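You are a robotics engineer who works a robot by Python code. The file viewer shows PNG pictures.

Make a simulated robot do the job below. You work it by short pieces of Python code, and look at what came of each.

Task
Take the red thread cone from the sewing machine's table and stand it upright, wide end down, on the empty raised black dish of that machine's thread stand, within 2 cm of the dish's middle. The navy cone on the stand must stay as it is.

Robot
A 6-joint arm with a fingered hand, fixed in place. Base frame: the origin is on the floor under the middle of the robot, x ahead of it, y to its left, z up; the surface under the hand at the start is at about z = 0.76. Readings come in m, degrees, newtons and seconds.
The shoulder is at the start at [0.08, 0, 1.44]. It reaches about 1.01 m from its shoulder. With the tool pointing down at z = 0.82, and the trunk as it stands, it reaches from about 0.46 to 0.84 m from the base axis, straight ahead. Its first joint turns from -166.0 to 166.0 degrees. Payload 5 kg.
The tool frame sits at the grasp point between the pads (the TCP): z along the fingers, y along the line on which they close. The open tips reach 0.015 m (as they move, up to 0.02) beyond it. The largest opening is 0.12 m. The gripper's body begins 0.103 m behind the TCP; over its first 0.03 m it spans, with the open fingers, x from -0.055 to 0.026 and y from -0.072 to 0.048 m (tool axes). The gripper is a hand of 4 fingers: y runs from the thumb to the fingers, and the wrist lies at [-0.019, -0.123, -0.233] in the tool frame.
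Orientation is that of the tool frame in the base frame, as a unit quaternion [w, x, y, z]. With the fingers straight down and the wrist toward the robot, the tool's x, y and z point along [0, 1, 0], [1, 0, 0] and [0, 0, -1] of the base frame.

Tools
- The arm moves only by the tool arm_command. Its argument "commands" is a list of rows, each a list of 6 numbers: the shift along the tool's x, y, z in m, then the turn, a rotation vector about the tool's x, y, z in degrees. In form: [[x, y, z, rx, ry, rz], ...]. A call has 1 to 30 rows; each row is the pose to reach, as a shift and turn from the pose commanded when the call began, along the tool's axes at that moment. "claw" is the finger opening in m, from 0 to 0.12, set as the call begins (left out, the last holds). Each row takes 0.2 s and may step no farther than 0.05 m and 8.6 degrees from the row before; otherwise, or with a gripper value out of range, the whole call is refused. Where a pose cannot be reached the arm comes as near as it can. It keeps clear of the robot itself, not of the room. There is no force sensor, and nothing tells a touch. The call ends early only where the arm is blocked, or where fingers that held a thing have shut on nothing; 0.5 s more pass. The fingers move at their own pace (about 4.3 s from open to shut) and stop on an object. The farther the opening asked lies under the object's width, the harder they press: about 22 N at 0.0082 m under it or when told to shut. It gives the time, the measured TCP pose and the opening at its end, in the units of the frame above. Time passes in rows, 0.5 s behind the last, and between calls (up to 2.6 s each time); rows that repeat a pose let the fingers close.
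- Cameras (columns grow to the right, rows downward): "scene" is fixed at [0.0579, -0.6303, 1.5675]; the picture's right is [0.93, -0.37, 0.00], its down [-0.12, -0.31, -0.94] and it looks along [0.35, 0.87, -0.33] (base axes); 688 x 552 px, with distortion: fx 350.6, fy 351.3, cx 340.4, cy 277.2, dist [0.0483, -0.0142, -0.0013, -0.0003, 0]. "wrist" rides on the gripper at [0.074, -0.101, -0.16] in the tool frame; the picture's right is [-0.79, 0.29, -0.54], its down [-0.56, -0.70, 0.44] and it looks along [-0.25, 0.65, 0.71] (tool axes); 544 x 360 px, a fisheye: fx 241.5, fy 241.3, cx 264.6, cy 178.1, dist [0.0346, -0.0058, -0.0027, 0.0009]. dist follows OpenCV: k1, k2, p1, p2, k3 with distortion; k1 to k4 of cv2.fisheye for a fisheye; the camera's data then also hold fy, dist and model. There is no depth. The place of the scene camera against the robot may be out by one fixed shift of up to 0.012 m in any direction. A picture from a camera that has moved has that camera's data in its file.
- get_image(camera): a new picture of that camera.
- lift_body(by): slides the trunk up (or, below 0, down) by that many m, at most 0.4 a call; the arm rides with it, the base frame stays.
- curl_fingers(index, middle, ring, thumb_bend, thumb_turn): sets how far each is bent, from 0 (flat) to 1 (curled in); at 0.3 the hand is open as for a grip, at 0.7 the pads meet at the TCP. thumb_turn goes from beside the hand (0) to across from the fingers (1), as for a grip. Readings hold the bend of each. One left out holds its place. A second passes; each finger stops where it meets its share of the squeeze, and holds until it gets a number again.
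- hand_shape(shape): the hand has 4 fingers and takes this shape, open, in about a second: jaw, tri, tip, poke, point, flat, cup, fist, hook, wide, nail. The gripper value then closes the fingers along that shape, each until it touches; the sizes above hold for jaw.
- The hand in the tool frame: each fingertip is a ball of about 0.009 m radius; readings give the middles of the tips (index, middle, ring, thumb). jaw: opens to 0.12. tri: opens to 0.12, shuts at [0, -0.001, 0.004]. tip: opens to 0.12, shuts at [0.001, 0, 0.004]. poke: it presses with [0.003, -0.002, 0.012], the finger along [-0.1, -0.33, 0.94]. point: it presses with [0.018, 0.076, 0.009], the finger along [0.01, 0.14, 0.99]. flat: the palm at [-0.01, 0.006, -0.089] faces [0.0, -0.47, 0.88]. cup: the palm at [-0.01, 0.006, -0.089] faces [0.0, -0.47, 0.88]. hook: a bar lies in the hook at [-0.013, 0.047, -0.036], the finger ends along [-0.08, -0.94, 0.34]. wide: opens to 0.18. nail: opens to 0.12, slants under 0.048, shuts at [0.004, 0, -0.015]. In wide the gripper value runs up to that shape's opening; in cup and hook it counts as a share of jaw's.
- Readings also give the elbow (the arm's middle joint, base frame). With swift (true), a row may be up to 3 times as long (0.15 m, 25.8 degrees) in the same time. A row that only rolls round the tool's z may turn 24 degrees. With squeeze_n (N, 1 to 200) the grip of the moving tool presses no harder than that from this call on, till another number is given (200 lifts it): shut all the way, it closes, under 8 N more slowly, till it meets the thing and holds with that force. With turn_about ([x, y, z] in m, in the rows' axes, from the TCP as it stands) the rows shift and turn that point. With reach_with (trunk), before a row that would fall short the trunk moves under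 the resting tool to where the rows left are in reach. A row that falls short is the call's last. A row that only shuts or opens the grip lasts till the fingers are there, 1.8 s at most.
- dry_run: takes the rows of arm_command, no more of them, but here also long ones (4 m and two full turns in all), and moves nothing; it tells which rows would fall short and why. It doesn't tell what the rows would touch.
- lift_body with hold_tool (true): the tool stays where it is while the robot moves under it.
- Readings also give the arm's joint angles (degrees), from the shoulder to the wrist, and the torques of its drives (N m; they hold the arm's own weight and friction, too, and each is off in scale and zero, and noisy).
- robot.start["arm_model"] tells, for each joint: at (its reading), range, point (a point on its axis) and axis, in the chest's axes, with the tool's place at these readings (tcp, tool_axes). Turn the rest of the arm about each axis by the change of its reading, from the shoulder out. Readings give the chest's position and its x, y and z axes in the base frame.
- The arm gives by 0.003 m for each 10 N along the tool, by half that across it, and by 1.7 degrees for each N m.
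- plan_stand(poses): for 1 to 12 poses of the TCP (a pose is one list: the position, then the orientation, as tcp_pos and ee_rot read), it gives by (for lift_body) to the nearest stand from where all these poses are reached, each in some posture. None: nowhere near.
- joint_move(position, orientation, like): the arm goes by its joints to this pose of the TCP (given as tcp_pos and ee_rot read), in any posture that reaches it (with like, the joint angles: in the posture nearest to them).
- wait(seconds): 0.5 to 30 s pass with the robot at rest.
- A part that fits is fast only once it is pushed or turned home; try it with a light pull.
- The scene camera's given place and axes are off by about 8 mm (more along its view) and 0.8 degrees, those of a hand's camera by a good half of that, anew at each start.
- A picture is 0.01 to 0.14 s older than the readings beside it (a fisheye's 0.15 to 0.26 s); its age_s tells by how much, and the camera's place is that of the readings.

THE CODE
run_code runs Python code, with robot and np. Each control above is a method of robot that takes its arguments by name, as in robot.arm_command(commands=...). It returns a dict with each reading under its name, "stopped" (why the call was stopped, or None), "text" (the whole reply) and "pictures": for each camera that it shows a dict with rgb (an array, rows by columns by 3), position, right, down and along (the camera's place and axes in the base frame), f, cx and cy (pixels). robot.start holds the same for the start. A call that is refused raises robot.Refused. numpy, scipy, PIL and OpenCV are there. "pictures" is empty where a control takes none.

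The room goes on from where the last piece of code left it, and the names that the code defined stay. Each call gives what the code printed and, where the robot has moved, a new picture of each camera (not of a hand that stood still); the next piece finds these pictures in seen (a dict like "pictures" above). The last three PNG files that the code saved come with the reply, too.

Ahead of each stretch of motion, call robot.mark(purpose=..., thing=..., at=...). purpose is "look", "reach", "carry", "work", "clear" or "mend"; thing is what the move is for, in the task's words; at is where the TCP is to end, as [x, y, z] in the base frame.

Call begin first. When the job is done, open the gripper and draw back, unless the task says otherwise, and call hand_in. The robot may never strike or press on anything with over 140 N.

Request:
begin()

```text
The code runs in /workdir/runs/start0.
time_s: 0.0
tcp_pos: [0.3826, 0.6032, 1.1492]
ee_rot: [0.0, 0.707, 0.707, 0.0]
width: 0.1197
shape: jaw
bend: [0.3, 0.3, 0.3, 0.3, 0.97]
fingertips: [[0.008, 0.0688, 0.0039], [-0.0137, 0.0697, 0.0048], [-0.0365, 0.0694, 0.0003], [-0.0007, -0.069, 0.0021]]
joint angles: [-72.9, 47.5, 0.0, 82.6, -38.4, -112.2, 52.2]
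joint torques: [1.14, 26.56, 0.04, 7.3, -1.4, 0.88, -0.48]
elbow: [0.1761, 0.3098, 1.192]
trunk travel left (down, up): [-0.719, 0.121]
chest position: [-0.0006, 0.0003, 1.4407]
chest axes: [[1.0, 0.0, -0.0001], [0.0, 1.0, -0.0002], [0.0001, 0.0002, 1.0]]
at 0 s; pictures: scene, wrist
```

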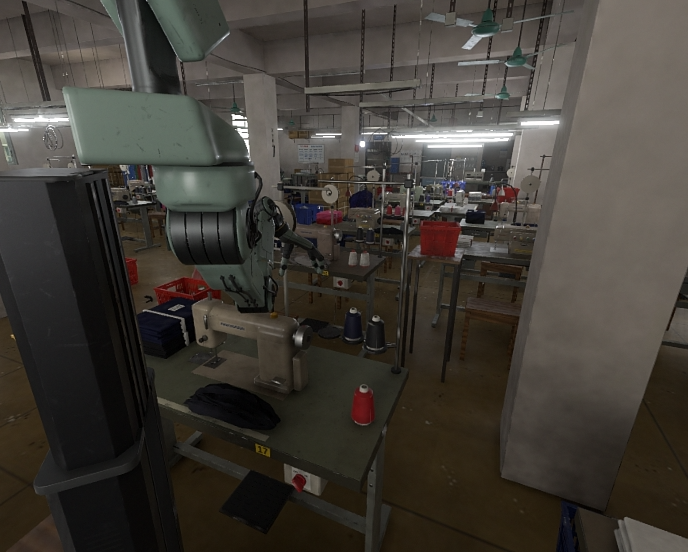

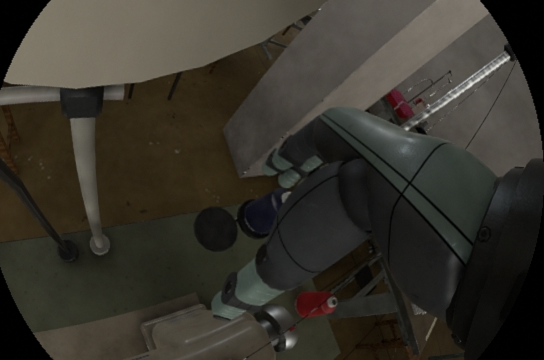

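```python
import cv2, json
from PIL import Image
s=robot.start
print({k:v for k,v in s.items() if k not in('pictures','text')})
for k,p in s['pictures'].items():
    print(k,{a:b for a,b in p.items() if a!='rgb'})
def up(img,box,sc,name,gam=0.7):
    x0,y0,x1,y1=box
    c=img[y0:y1,x0:x1].astype(np.float32)/255
    c=(c**gam*255).astype(np.uint8)
    c=cv2.resize(c,None,fx=sc,fy=sc,interpolation=cv2.INTER_CUBIC)
    Image.fromarray(c).save(name)
up(s['pictures']['scene']['rgb'],(260,160,440,450),4,'a.png')
up(s['pictures']['wrist']['rgb'],(0,0,544,360),2,'b.png')
up(s['pictures']['scene']['rgb'],(280,290,420,440),8,'c.png',0.6)
```

```text
{'stopped': None, 'time_s': 0.0, 'tcp_pos': [0.3826, 0.6032, 1.1492], 'ee_rot': [0.0, 0.707, 0.707, 0.0], 'width': 0.1197, 'shape': 'jaw', 'bend': [0.3, 0.3, 0.3, 0.3, 0.97], 'fingertips': [[0.008, 0.0688, 0.0039], [-0.0137, 0.0697, 0.0048], [-0.0365, 0.0694, 0.0003], [-0.0007, -0.069, 0.0021]], 'joint angles': [-72.9, 47.5, 0.0, 82.6, -38.4, -112.2, 52.2], 'joint torques': [1.14, 26.56, 0.04, 7.3, -1.4, 0.88, -0.48], 'elbow': [0.1761, 0.3098, 1.192], 'trunk travel left (down, up)': [-0.719, 0.121], 'chest position': [-0.0006, 0.0003, 1.4407], 'chest axes': [[1.0, 0.0, -0.0001], [0.0, 1.0, -0.0002], [0.0001, 0.0002, 1.0]], 'arm_model': {'at': [-72.87, 47.48, 0.0, 82.59, -38.4, -112.24, 52.2], 'range': [[-164.0, 164.0], [-66.0, 124.0], [0.0, 0.0], [2.0, 147.0], [-164.0, 164.0], [-115.0, 115.0], [-172.0, 172.0]], 'point': [[0.0799, -0.0003, 0.1051], [0.0799, -0.0003, 0.0001], [0.1064, 0.0857, -0.0825], [0.176, 0.3115, -0.2465], [0.2079, 0.4148, -0.2061], [0.2599, 0.5838, -0.0572], [0.3021, 0.5838, -0.1131]], 'axis': [[0.0001, 0.0002, -1.0], [0.9557, -0.2945, 0.0], [0.0, 0.0, 0.0], [0.9557, -0.2945, 0.0], [0.2253, 0.7312, 0.6439], [0.6312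, -0.613, 0.4752], [0.6017, 0.0003, -0.7987]], 'slides': [False, False, False, False, False, False, False], 'tcp': [0.3828, 0.6033, -0.2902], 'tool_axes': [[0.0, 1.0, 0.0003], [1.0, 0.0, -0.0002], [-0.0002, 0.0003, -1.0]]}}
scene {'position': array([ 0.0579, -0.6303,  1.5675]), 'right': array([ 0.9279, -0.3728,  0.    ]), 'down': array([-0.1242, -0.3091, -0.9429]), 'along': array([ 0.3515,  0.8749, -0.3331]), 'f': 350.6, 'cx': 340.4, 'cy': 277.2, 'fy': 351.3, 'dist': array([ 0.0483, -0.0142, -0.0013, -0.0003,  0.    ]), 'model': 'radial', 'age_s': 0.035}
wrist {'position': array([0.2836, 0.6787, 1.3096]), 'right': array([ 0.2889, -0.7882,  0.5432]), 'down': array([-0.7   , -0.5611, -0.4418]), 'along': array([ 0.653 , -0.2526, -0.7139]), 'f': 241.5, 'cx': 264.6, 'cy': 178.1, 'fy': 241.3, 'dist': array([ 0.0346, -0.0058, -0.0027,  0.0009]), 'model': 'fisheye', 'age_s': 0.185}
at 0 s; pictures: a.png, b.png, c.png
```

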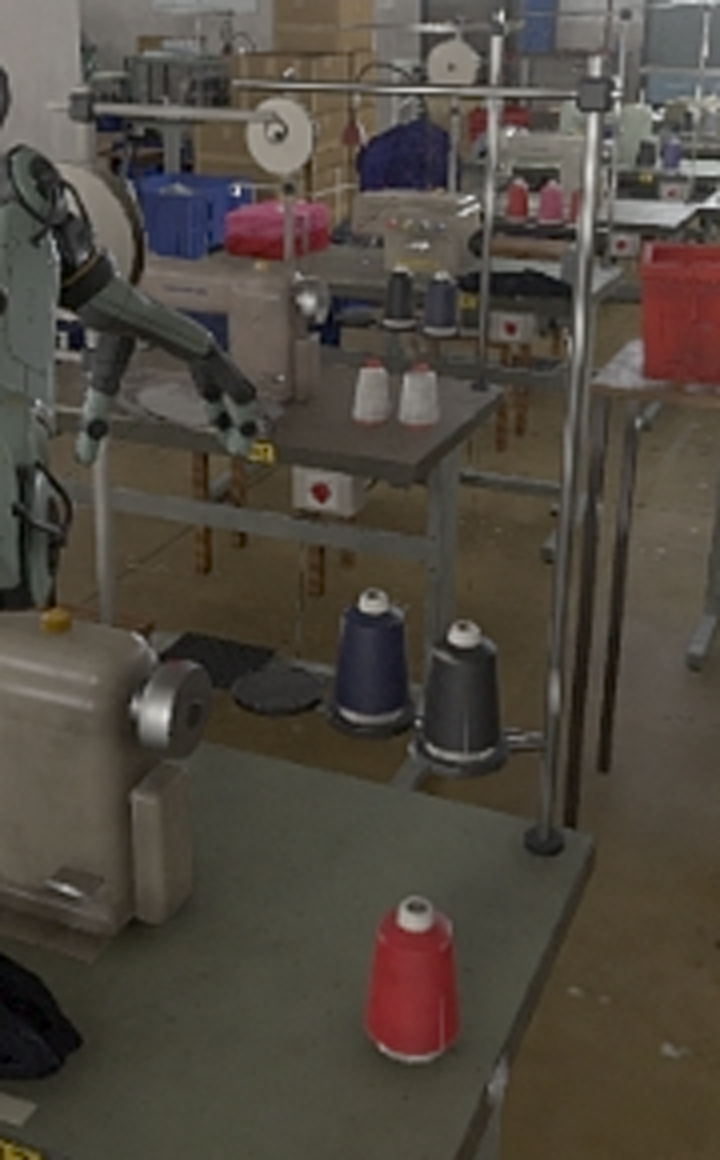

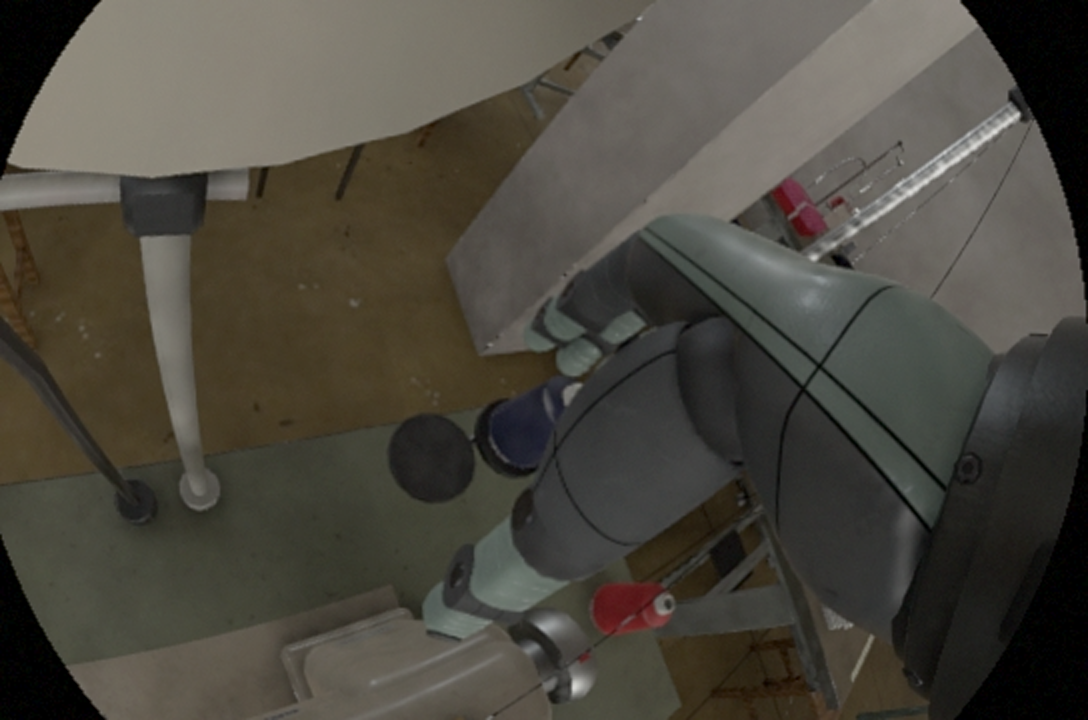

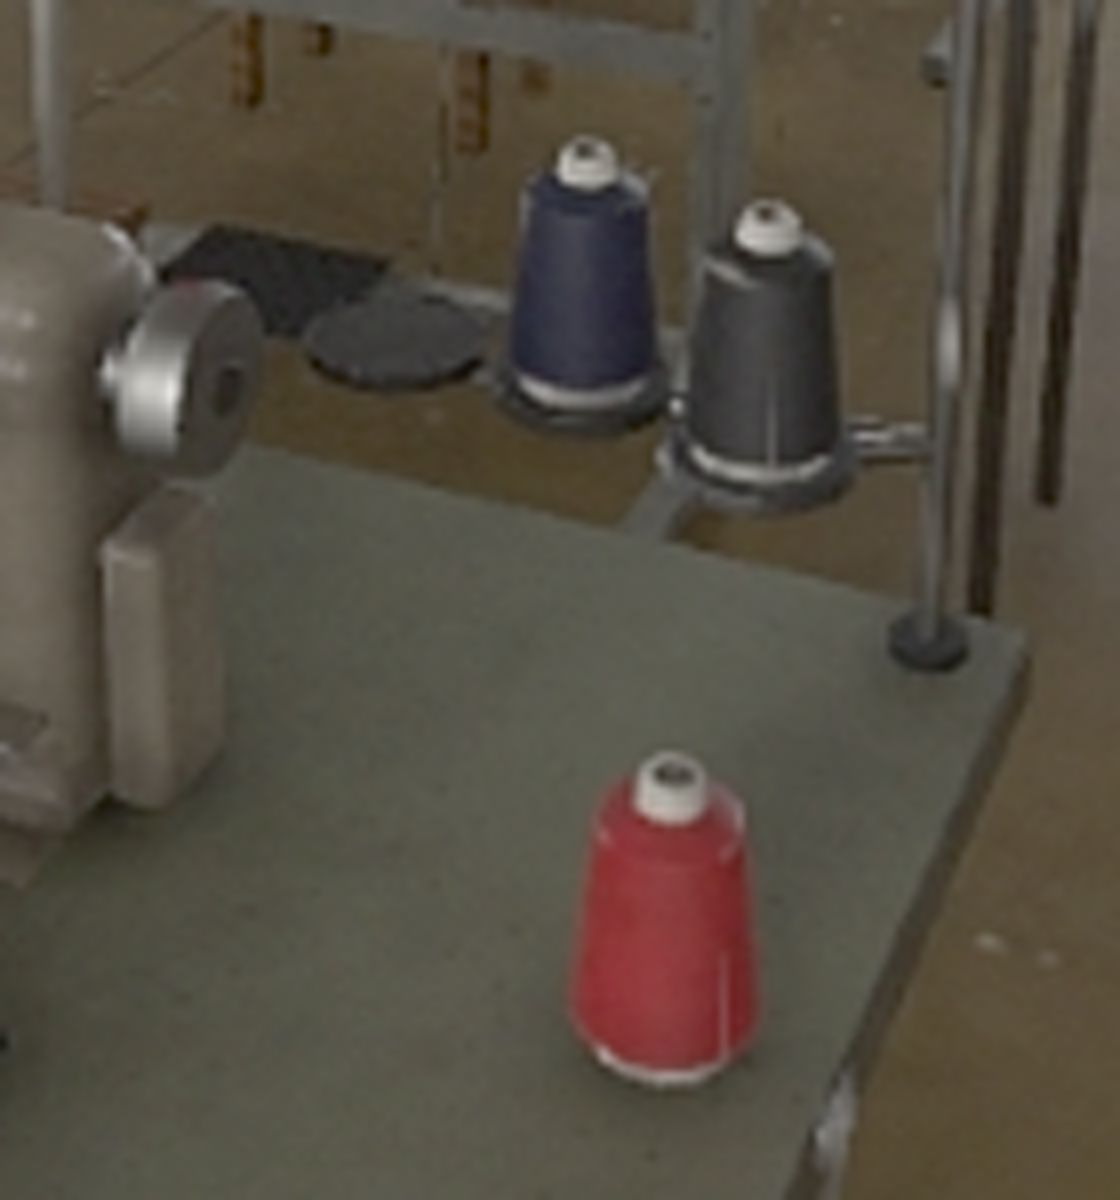

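```python
S0=s['pictures']['scene'];W0=s['pictures']['wrist']
up(W0['rgb'],(180,170,360,360),6,'a.png',0.6)
up(S0['rgb'],(130,160,330,400),5,'b.png',0.6)
up(S0['rgb'],(0,0,688,552),2,'c.png',0.6)
```

```text
at 0 s; pictures: a.png, b.png, c.png
```

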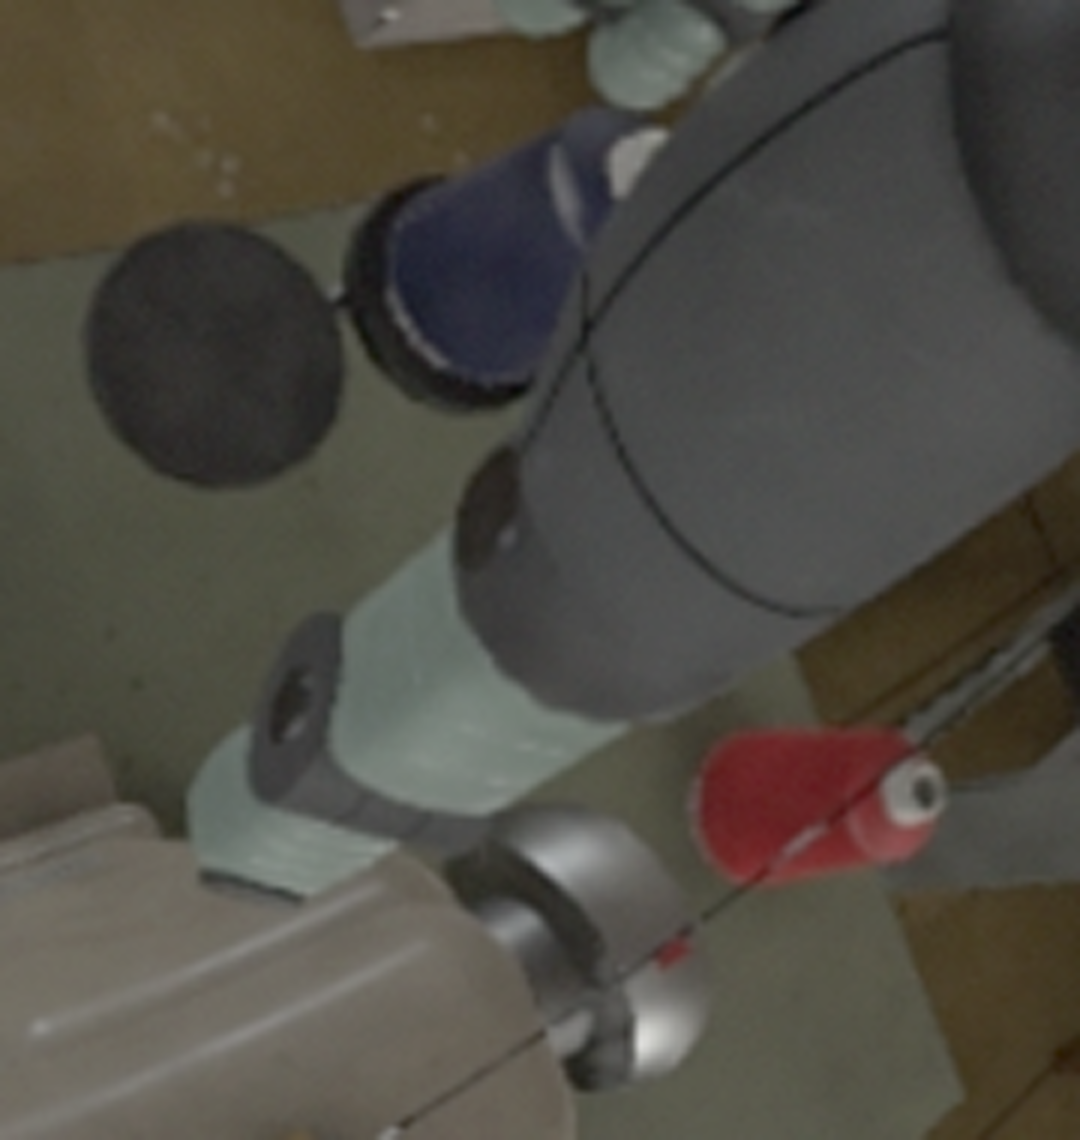

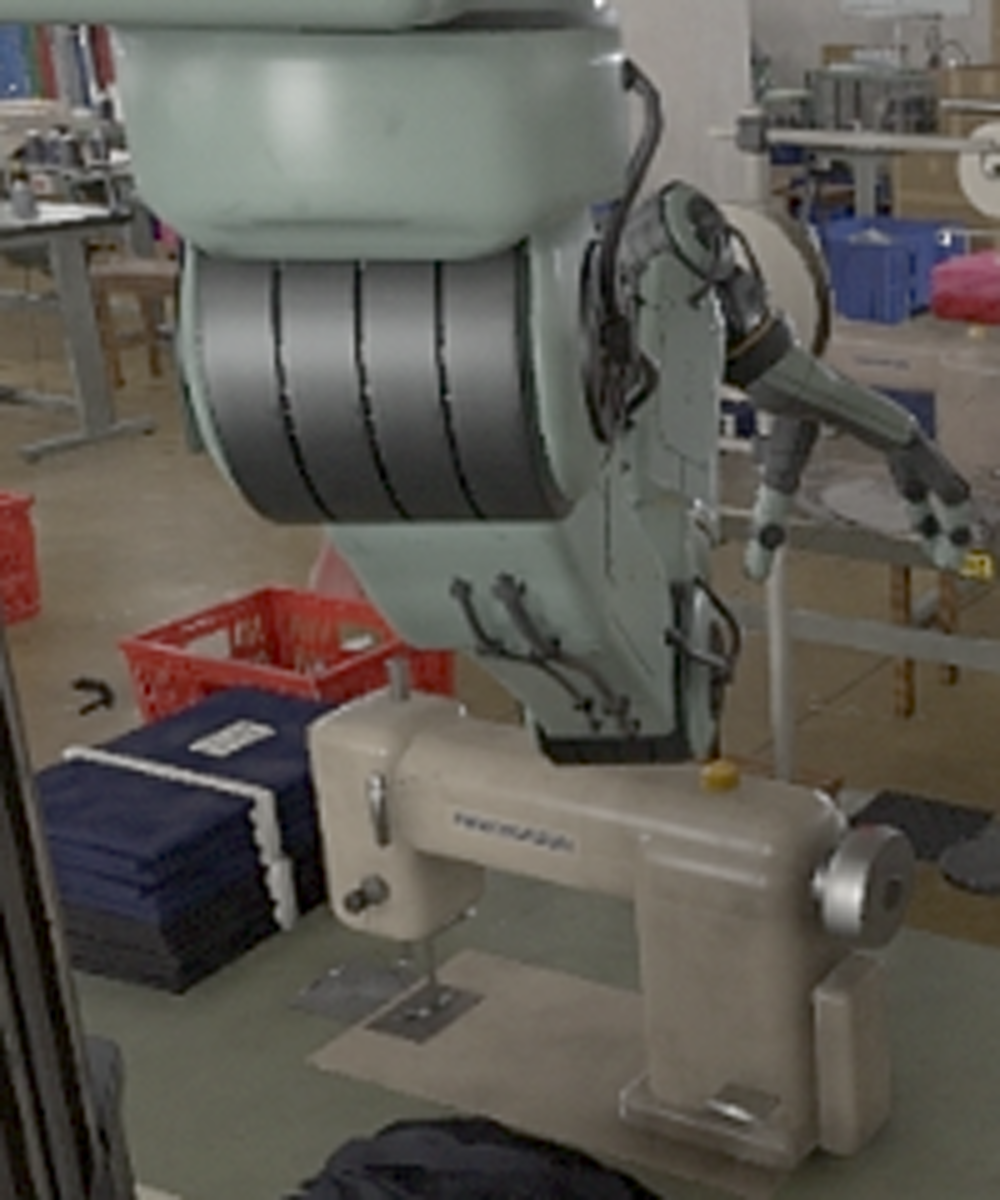

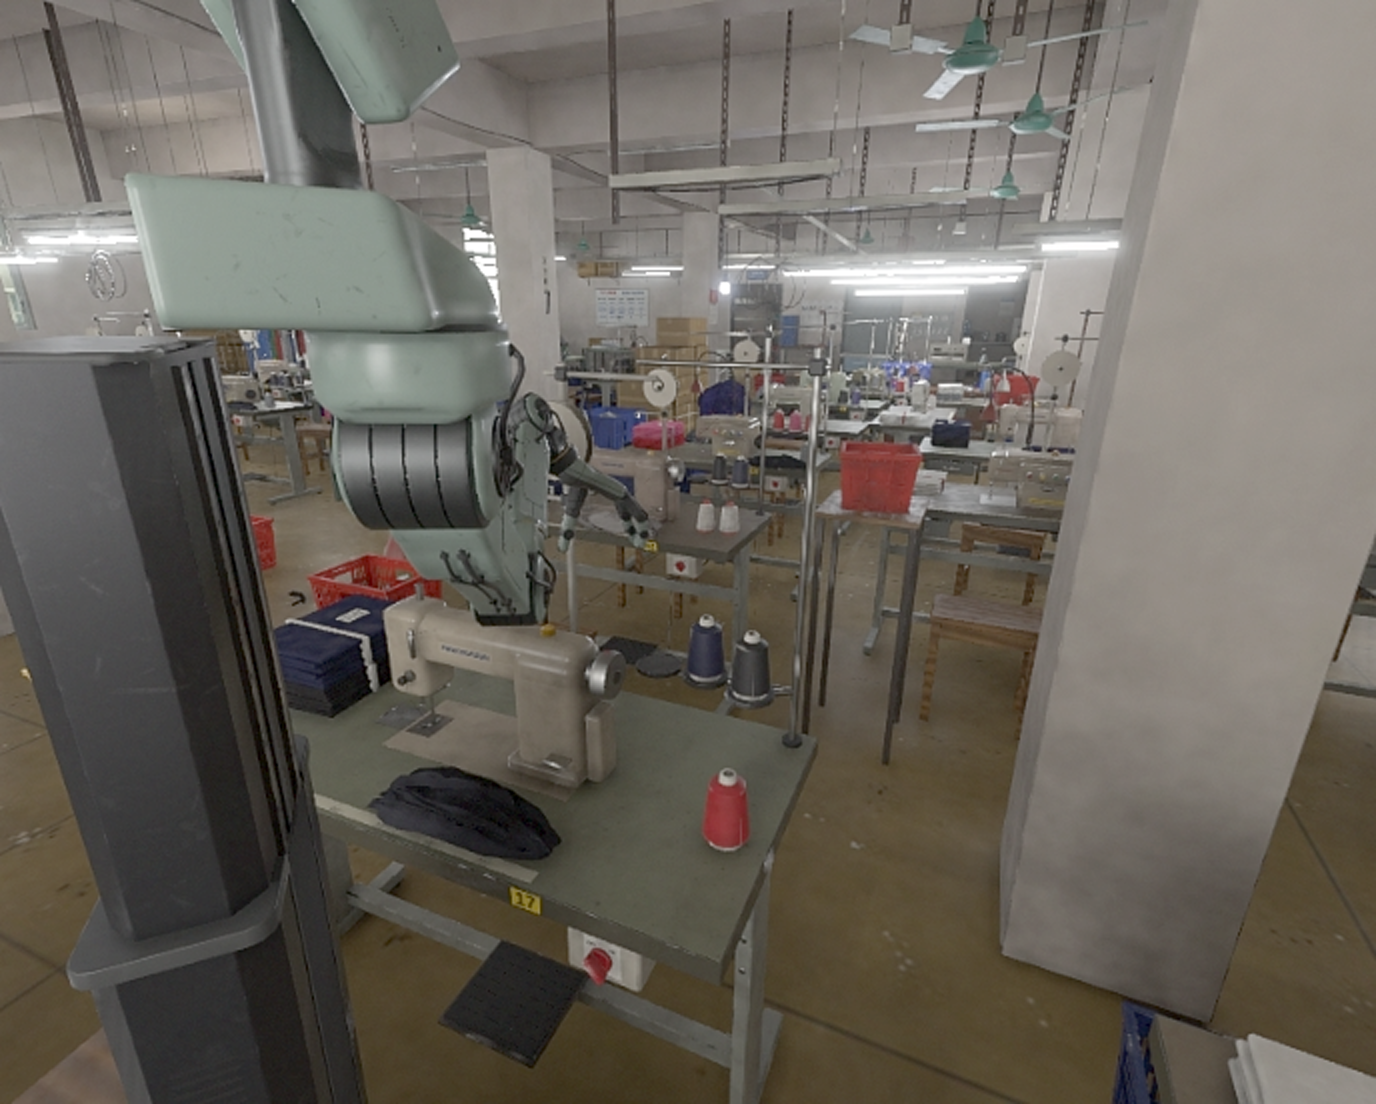

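```python
from scipy.spatial.transform import Rotation as Rot
np.set_printoptions(precision=4,suppress=True)
def Kof(c): return np.array([[c['f'],0,c['cx']],[0,c['fy'],c['cy']],[0,0,1.]])
def Rof(c): return np.array([c['right'],c['down'],c['along']]).T
def ray(c,uv):
    p=np.array(uv,float).reshape(1,1,2)
    if c['model']=='fisheye':
        xd=(uv[0]-c['cx'])/c['f'];yd=(uv[1]-c['cy'])/c['fy'];td=np.hypot(xd,yd);k=c['dist'];t=td
        for _ in range(30): t=td/(1+k[0]*t**2+k[1]*t**4+k[2]*t**6+k[3]*t**8)
        d=np.array([np.sin(t)*xd/td,np.sin(t)*yd/td,np.cos(t)])
    else:
        n=cv2.undistortPoints(p,Kof(c),np.array(c['dist']))[0,0]; d=np.array([n[0],n[1],1])
    d=Rof(c)@d
    return np.array(c['position']),d/np.linalg.norm(d)
def proj(c,P):
    P=np.atleast_2d(P); q=(P-c['position'])@Rof(c)
    if c['model']=='fisheye':
        r=np.hypot(q[:,0],q[:,1]);t=np.arctan2(r,q[:,2]);k=c['dist'];td=t*(1+k[0]*t**2+k[1]*t**4+k[2]*t**6+k[3]*t**8)
        return np.c_[c['cx']+c['f']*td*q[:,0]/r,c['cy']+c['fy']*td*q[:,1]/r]
    return cv2.projectPoints(q.reshape(-1,1,3),np.zeros(3),np.zeros(3),Kof(c),np.array(c['dist']))[0].reshape(-1,2)
def tri(*obs):
    A=np.zeros((3,3));b=np.zeros(3);rs=[ray(c,uv) for c,uv in obs]
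    for o,d in rs:
        M=np.eye(3)-np.outer(d,d);A+=M;b+=M@o
    P=np.linalg.solve(A,b)
    return P,[round(float(np.linalg.norm(np.cross(P-o,d))),4) for o,d in rs]
def onz(c,uv,z):
    o,d=ray(c,uv);return o+d*(z-o[2])/d[2]
def z2(u,v,x0,y0,sc): return (x0+(u+.5)/sc-.5,y0+(v+.5)/sc-.5)
sc=lambda u,v:z2(u,v,280,290,8)
wc=lambda u,v:z2(u,v,180,170,6)
print('red top',tri((S0,sc(672,772)),(W0,wc(924,793))))
print('dish',tri((S0,sc(398,336)),(W0,wc(217,353))))
print('wheel mark',tri((S0,sc(187,287)),(W0,wc(673,953))))
print('table corner near',tri((S0,z2(722,962,0,0,2)),(W0,wc(962,1098))))
print('red base front',onz(S0,sc(662,1085),.76), 'sides',onz(S0,sc(570,1005),.768),onz(S0,sc(760,1012),.768))
print('pole base',onz(S0,sc(928,645),.765))
print('corner',onz(S0,sc(1027,632),.76),onz(S0,z2(722,962,0,0,2),.76),onz(W0,wc(962,1098),.76))
print('white pole base',onz(W0,(99.5,244.5),.765),'dark pole',onz(W0,(67.5,250.5),.765))
Rt=Rot.from_quat(np.roll(s['ee_rot'],-1)).as_matrix()
tips=np.array(s['tcp_pos'])+np.array(s['fingertips'])@Rt.T
print(proj(S0,tips),proj(W0,tips))
```

```text
red top (array([0.477 , 0.217 , 0.8664]), [0.001, 0.001])
dish (array([0.4938, 0.58  , 0.8759]), [0.0014, 0.0014])
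wheel mark (array([0.3458, 0.4369, 1.0017]), [0.0002, 0.0002])
table corner near (array([0.3717, 0.0093, 0.7421]), [0.0016, 0.0016])
red base front [0.4542 0.1713 0.76  ] sides [0.4345 0.2167 0.768 ] [0.504  0.1848 0.768 ]
pole base [0.6981 0.3832 0.765 ]
corner [0.7534 0.3811 0.76  ] [ 0.3666 -0.0044  0.76  ] [0.3673 0.0311 0.76  ]
white pole base [0.3602 0.7661 0.765 ] dark pole [0.3087 0.8161 0.765 ]
[[315.2974 268.3086]
 [317.2809 270.1309]
 [319.0817 270.7701]
 [280.7362 272.7713]] [[276.8974 171.1842]
 [292.7229 182.8415]
 [311.3964 193.1346]
 [237.0213 310.01  ]]
at 0 s; pictures: none, as the robot has not moved
```

```python
def ov(c,box,scl,name,pts=[],lines=[],gam=0.6):
    x0,y0,x1,y1=box
    im=c['rgb'][y0:y1,x0:x1].astype(np.float32)/255
    im=cv2.resize((im**gam*255).astype(np.uint8),None,fx=scl,fy=scl,interpolation=cv2.INTER_CUBIC)
    f=lambda P:((proj(c,P)-[x0,y0]+.5)*scl-.5)
    for P in pts:
        for u in f(P): cv2.circle(im,(int(round(u[0])),int(round(u[1]))),3,(255,255,0),-1)
    for L in lines:
        cv2.polylines(im,[np.round(f(L)).astype(np.int32)],False,(0,255,255),1,cv2.LINE_AA)
    Image.fromarray(im).save(name)
def circ(c,r,n=60):
    a=np.linspace(0,2*np.pi,n);return np.array(c)+np.c_[r*np.cos(a),r*np.sin(a),0*a]
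ov(S0,(265,215,345,290),12,'a.png',[tips])
ov(W0,(190,120,360,340),5,'b.png',[tips])
ov(S0,(260,160,430,250),8,'c.png')
```

```text
at 0 s; pictures: a.png, b.png, c.png
```

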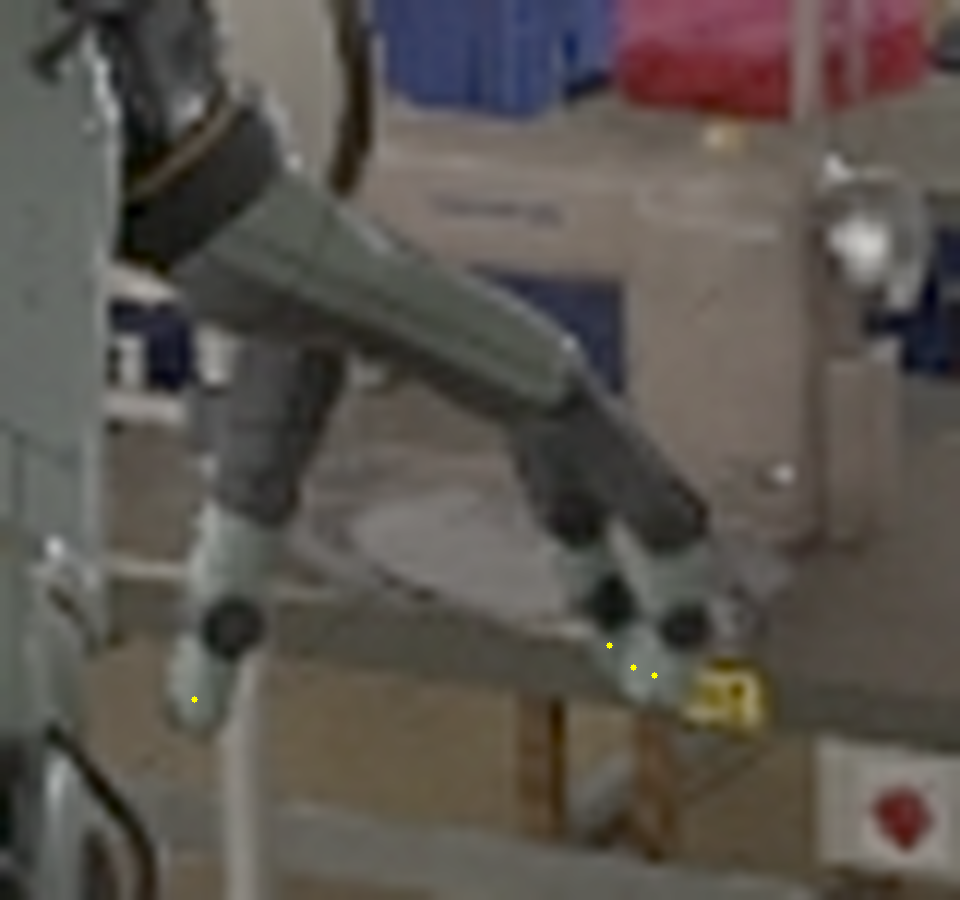

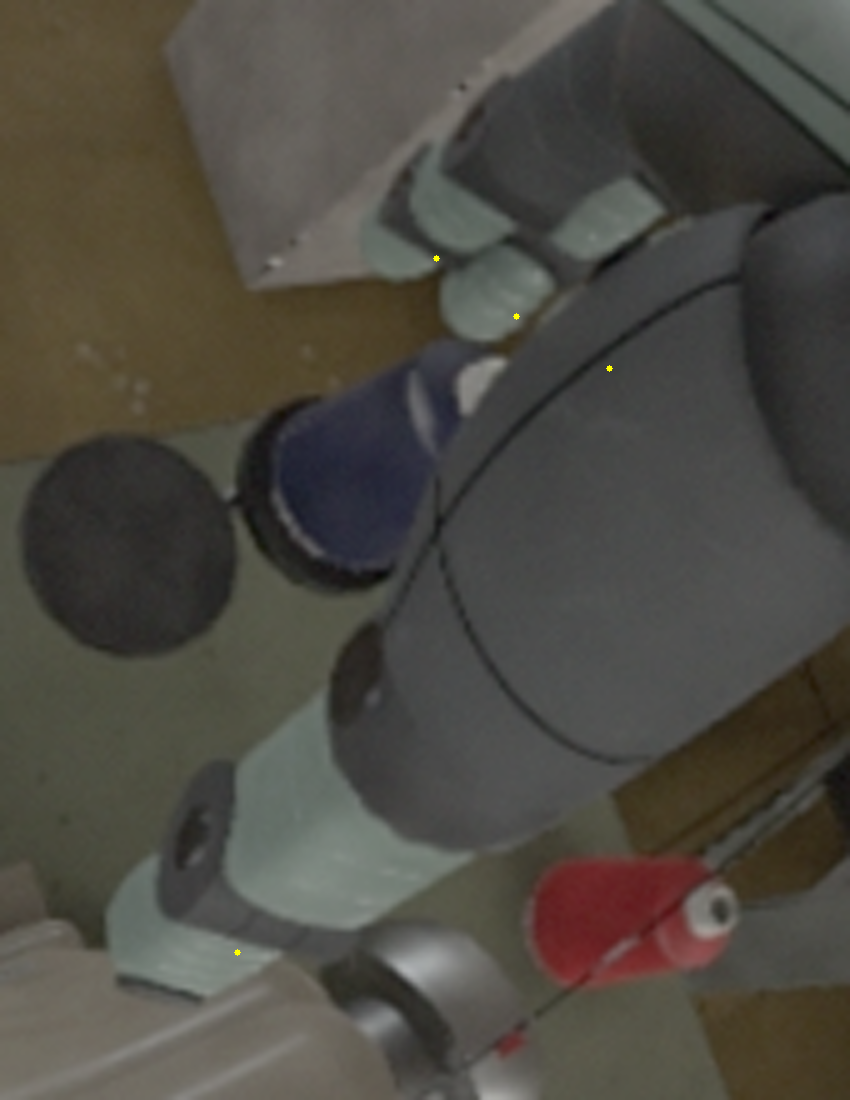

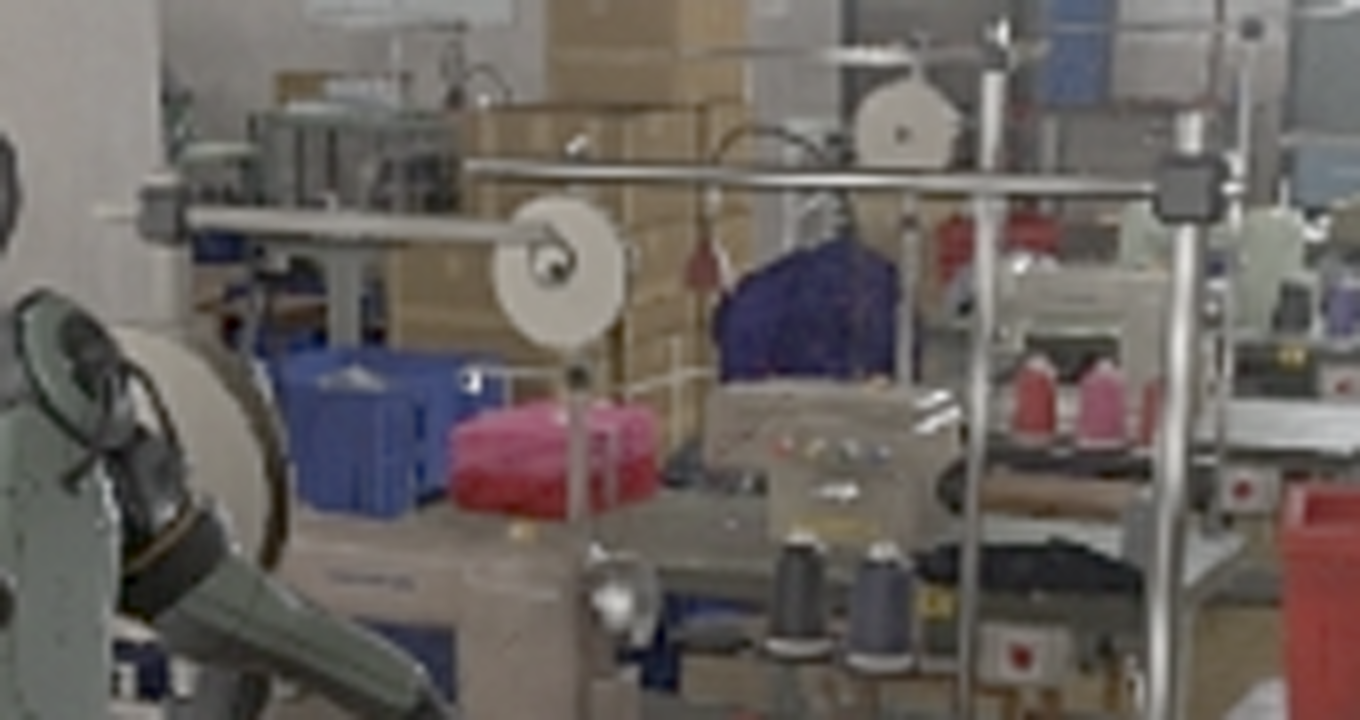

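```python
ov(W0,(380,20,544,180),7,'a.png')
ov(W0,(200,220,420,360),6,'b.png')
ov(S0,(255,170,420,350),6,'c.png',gam=0.5)
# pole & top bar
for zt in (0.745,0.76):
    pb=onz(S0,sc(928,645),zt+0.008);print('pole',pb)
    o,d=ray(S0,z2(1190,190,260,160,8)); t=np.dot(pb[:2]-o[:2],d[:2])/np.dot(d[:2],d[:2]);top=o+t*d;print('top',top)
    print('bar end',onz(S0,z2(468,168,260,160,8),top[2]))
print('navy top',onz(S0,sc(586,150),0.876+0.12),'grey top',onz(S0,sc(768,212),0.876+0.12))
print('navy dish',onz(S0,sc(582,378),0.876),'grey dish',onz(S0,sc(760,452),0.876))
```

```text
pole [0.7077 0.3984 0.753 ]
top [0.7111 0.3962 1.4717]
bar end [0.4755 0.6264 1.4717]
pole [0.6957 0.3794 0.768 ]
top [0.699  0.3773 1.4734]
bar end [0.4678 0.6033 1.4734]
navy top [0.5701 0.5142 0.996 ] grey top [0.6208 0.4194 0.996 ]
navy dish [0.5656 0.5056 0.876 ] grey dish [0.6155 0.4091 0.876 ]
at 0 s; pictures: a.png, b.png, c.png
```

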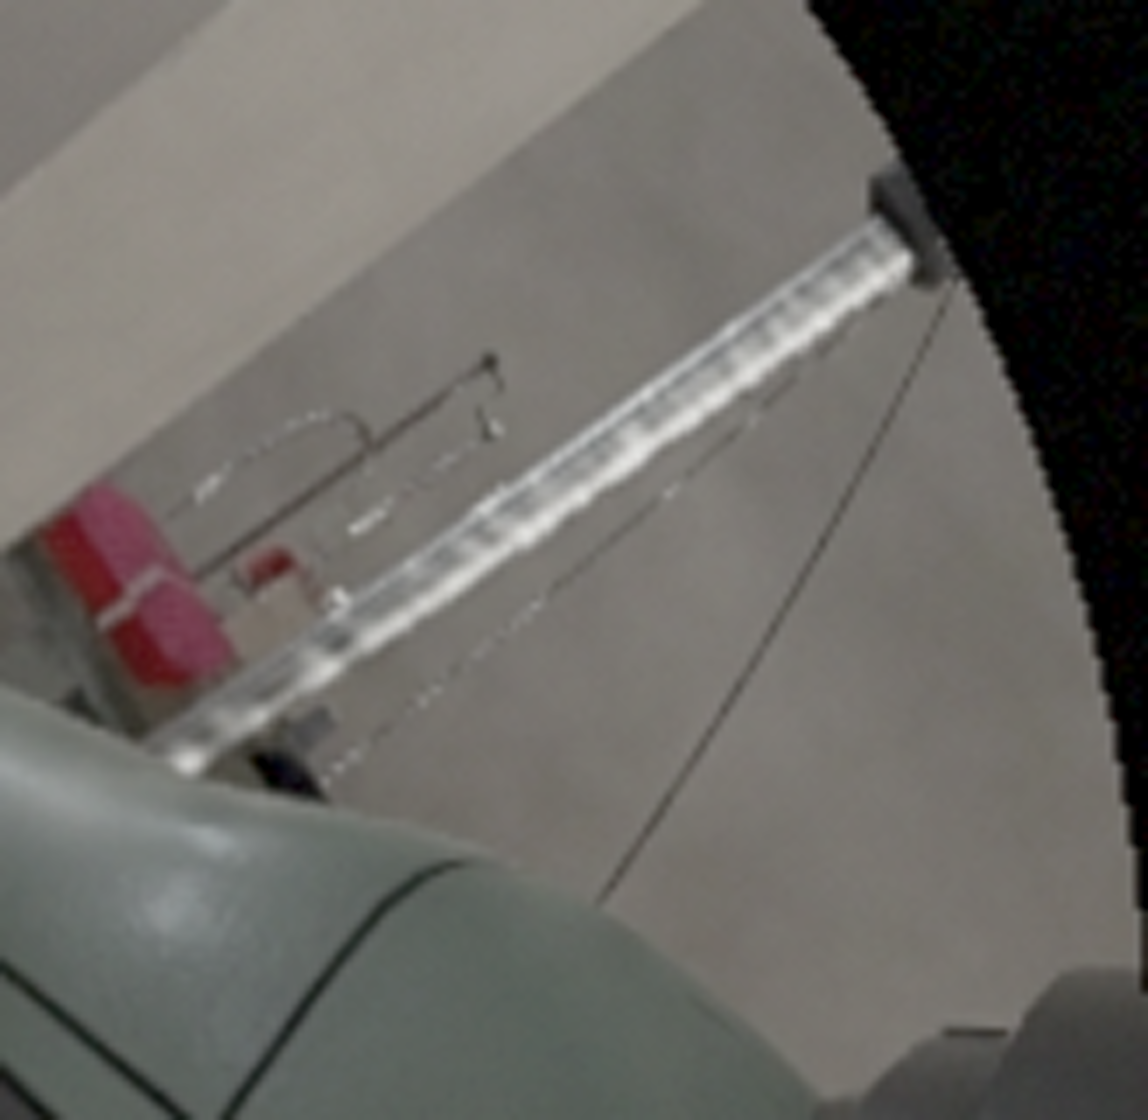

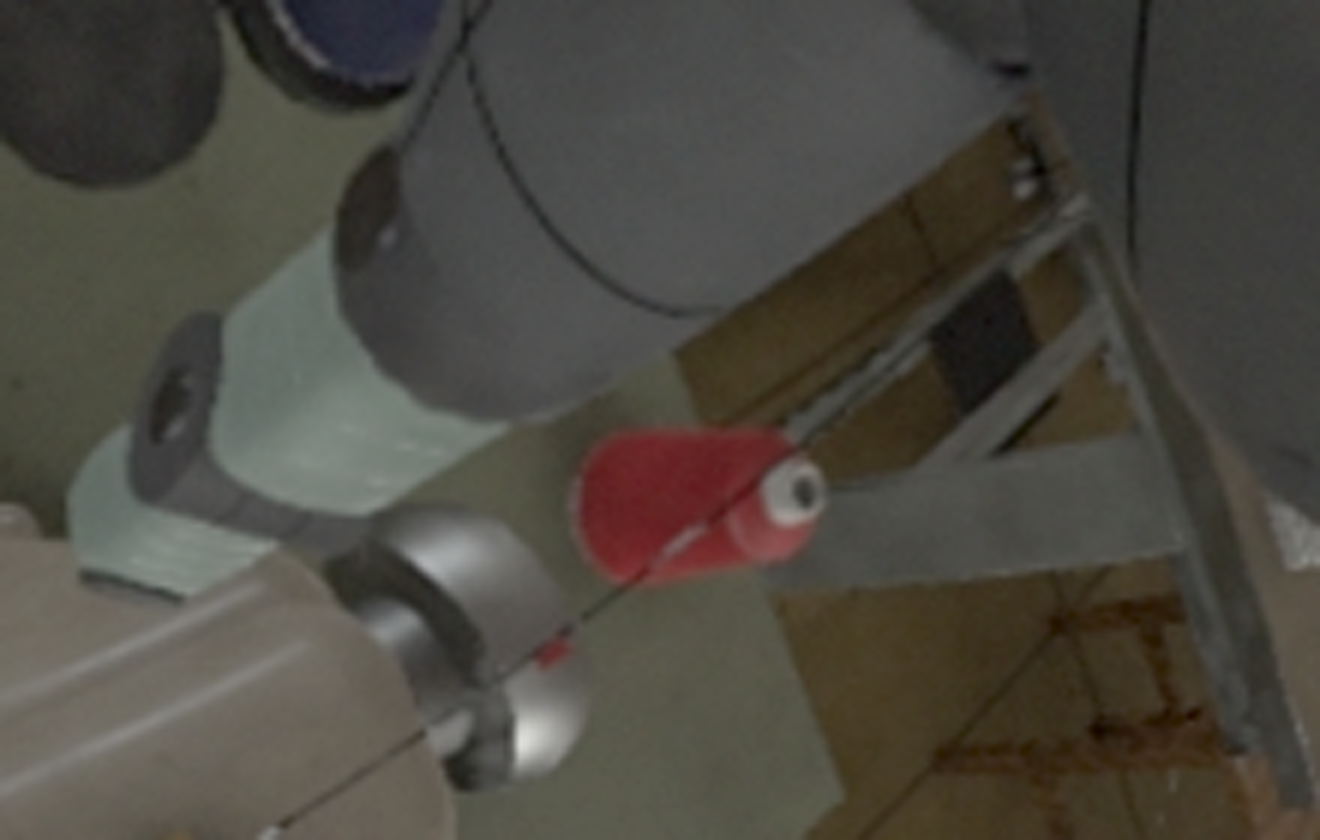

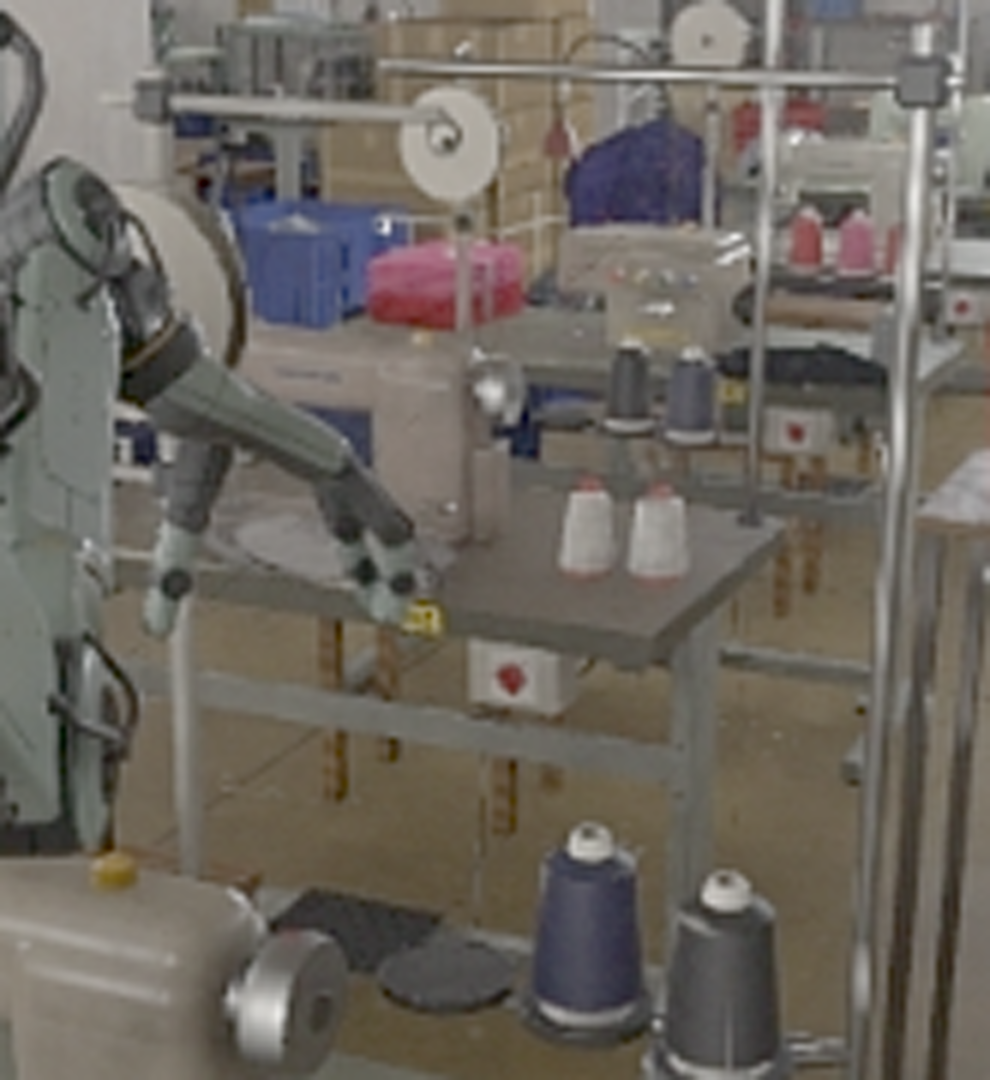

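```python
def avg(cam,n=8):
    ims=[]
    for i in range(n):
        r=robot.get_image(camera=cam);c=r['pictures'][cam];ims.append(c['rgb'].astype(np.float32))
    c=dict(c);c['rgb']=np.mean(ims,0);print(cam,'noise',np.std(ims,0).mean(),r.get('time_s'));return c
SA=avg('scene');WA=avg('wrist')
print(WA['position'],WA['along'])
ov(SA,(195,170,420,350),6,'a.png',gam=0.5)
ov(WA,(200,220,420,360),6,'b.png')
g=SA['rgb'].mean(2);h=g-cv2.GaussianBlur(g,(0,0),1.5)
h=np.clip(128+h*14,0,255)[170:350,195:420]
Image.fromarray(cv2.resize(h.astype(np.uint8),None,fx=6,fy=6,interpolation=cv2.INTER_CUBIC)).save('c.png')
```

```text
scene noise 0.69427675 None
wrist noise 2.0413828 None
[0.2836 0.6787 1.3096] [ 0.653  -0.2526 -0.7139]
at 0 s; pictures: a.png, b.png, c.png
```

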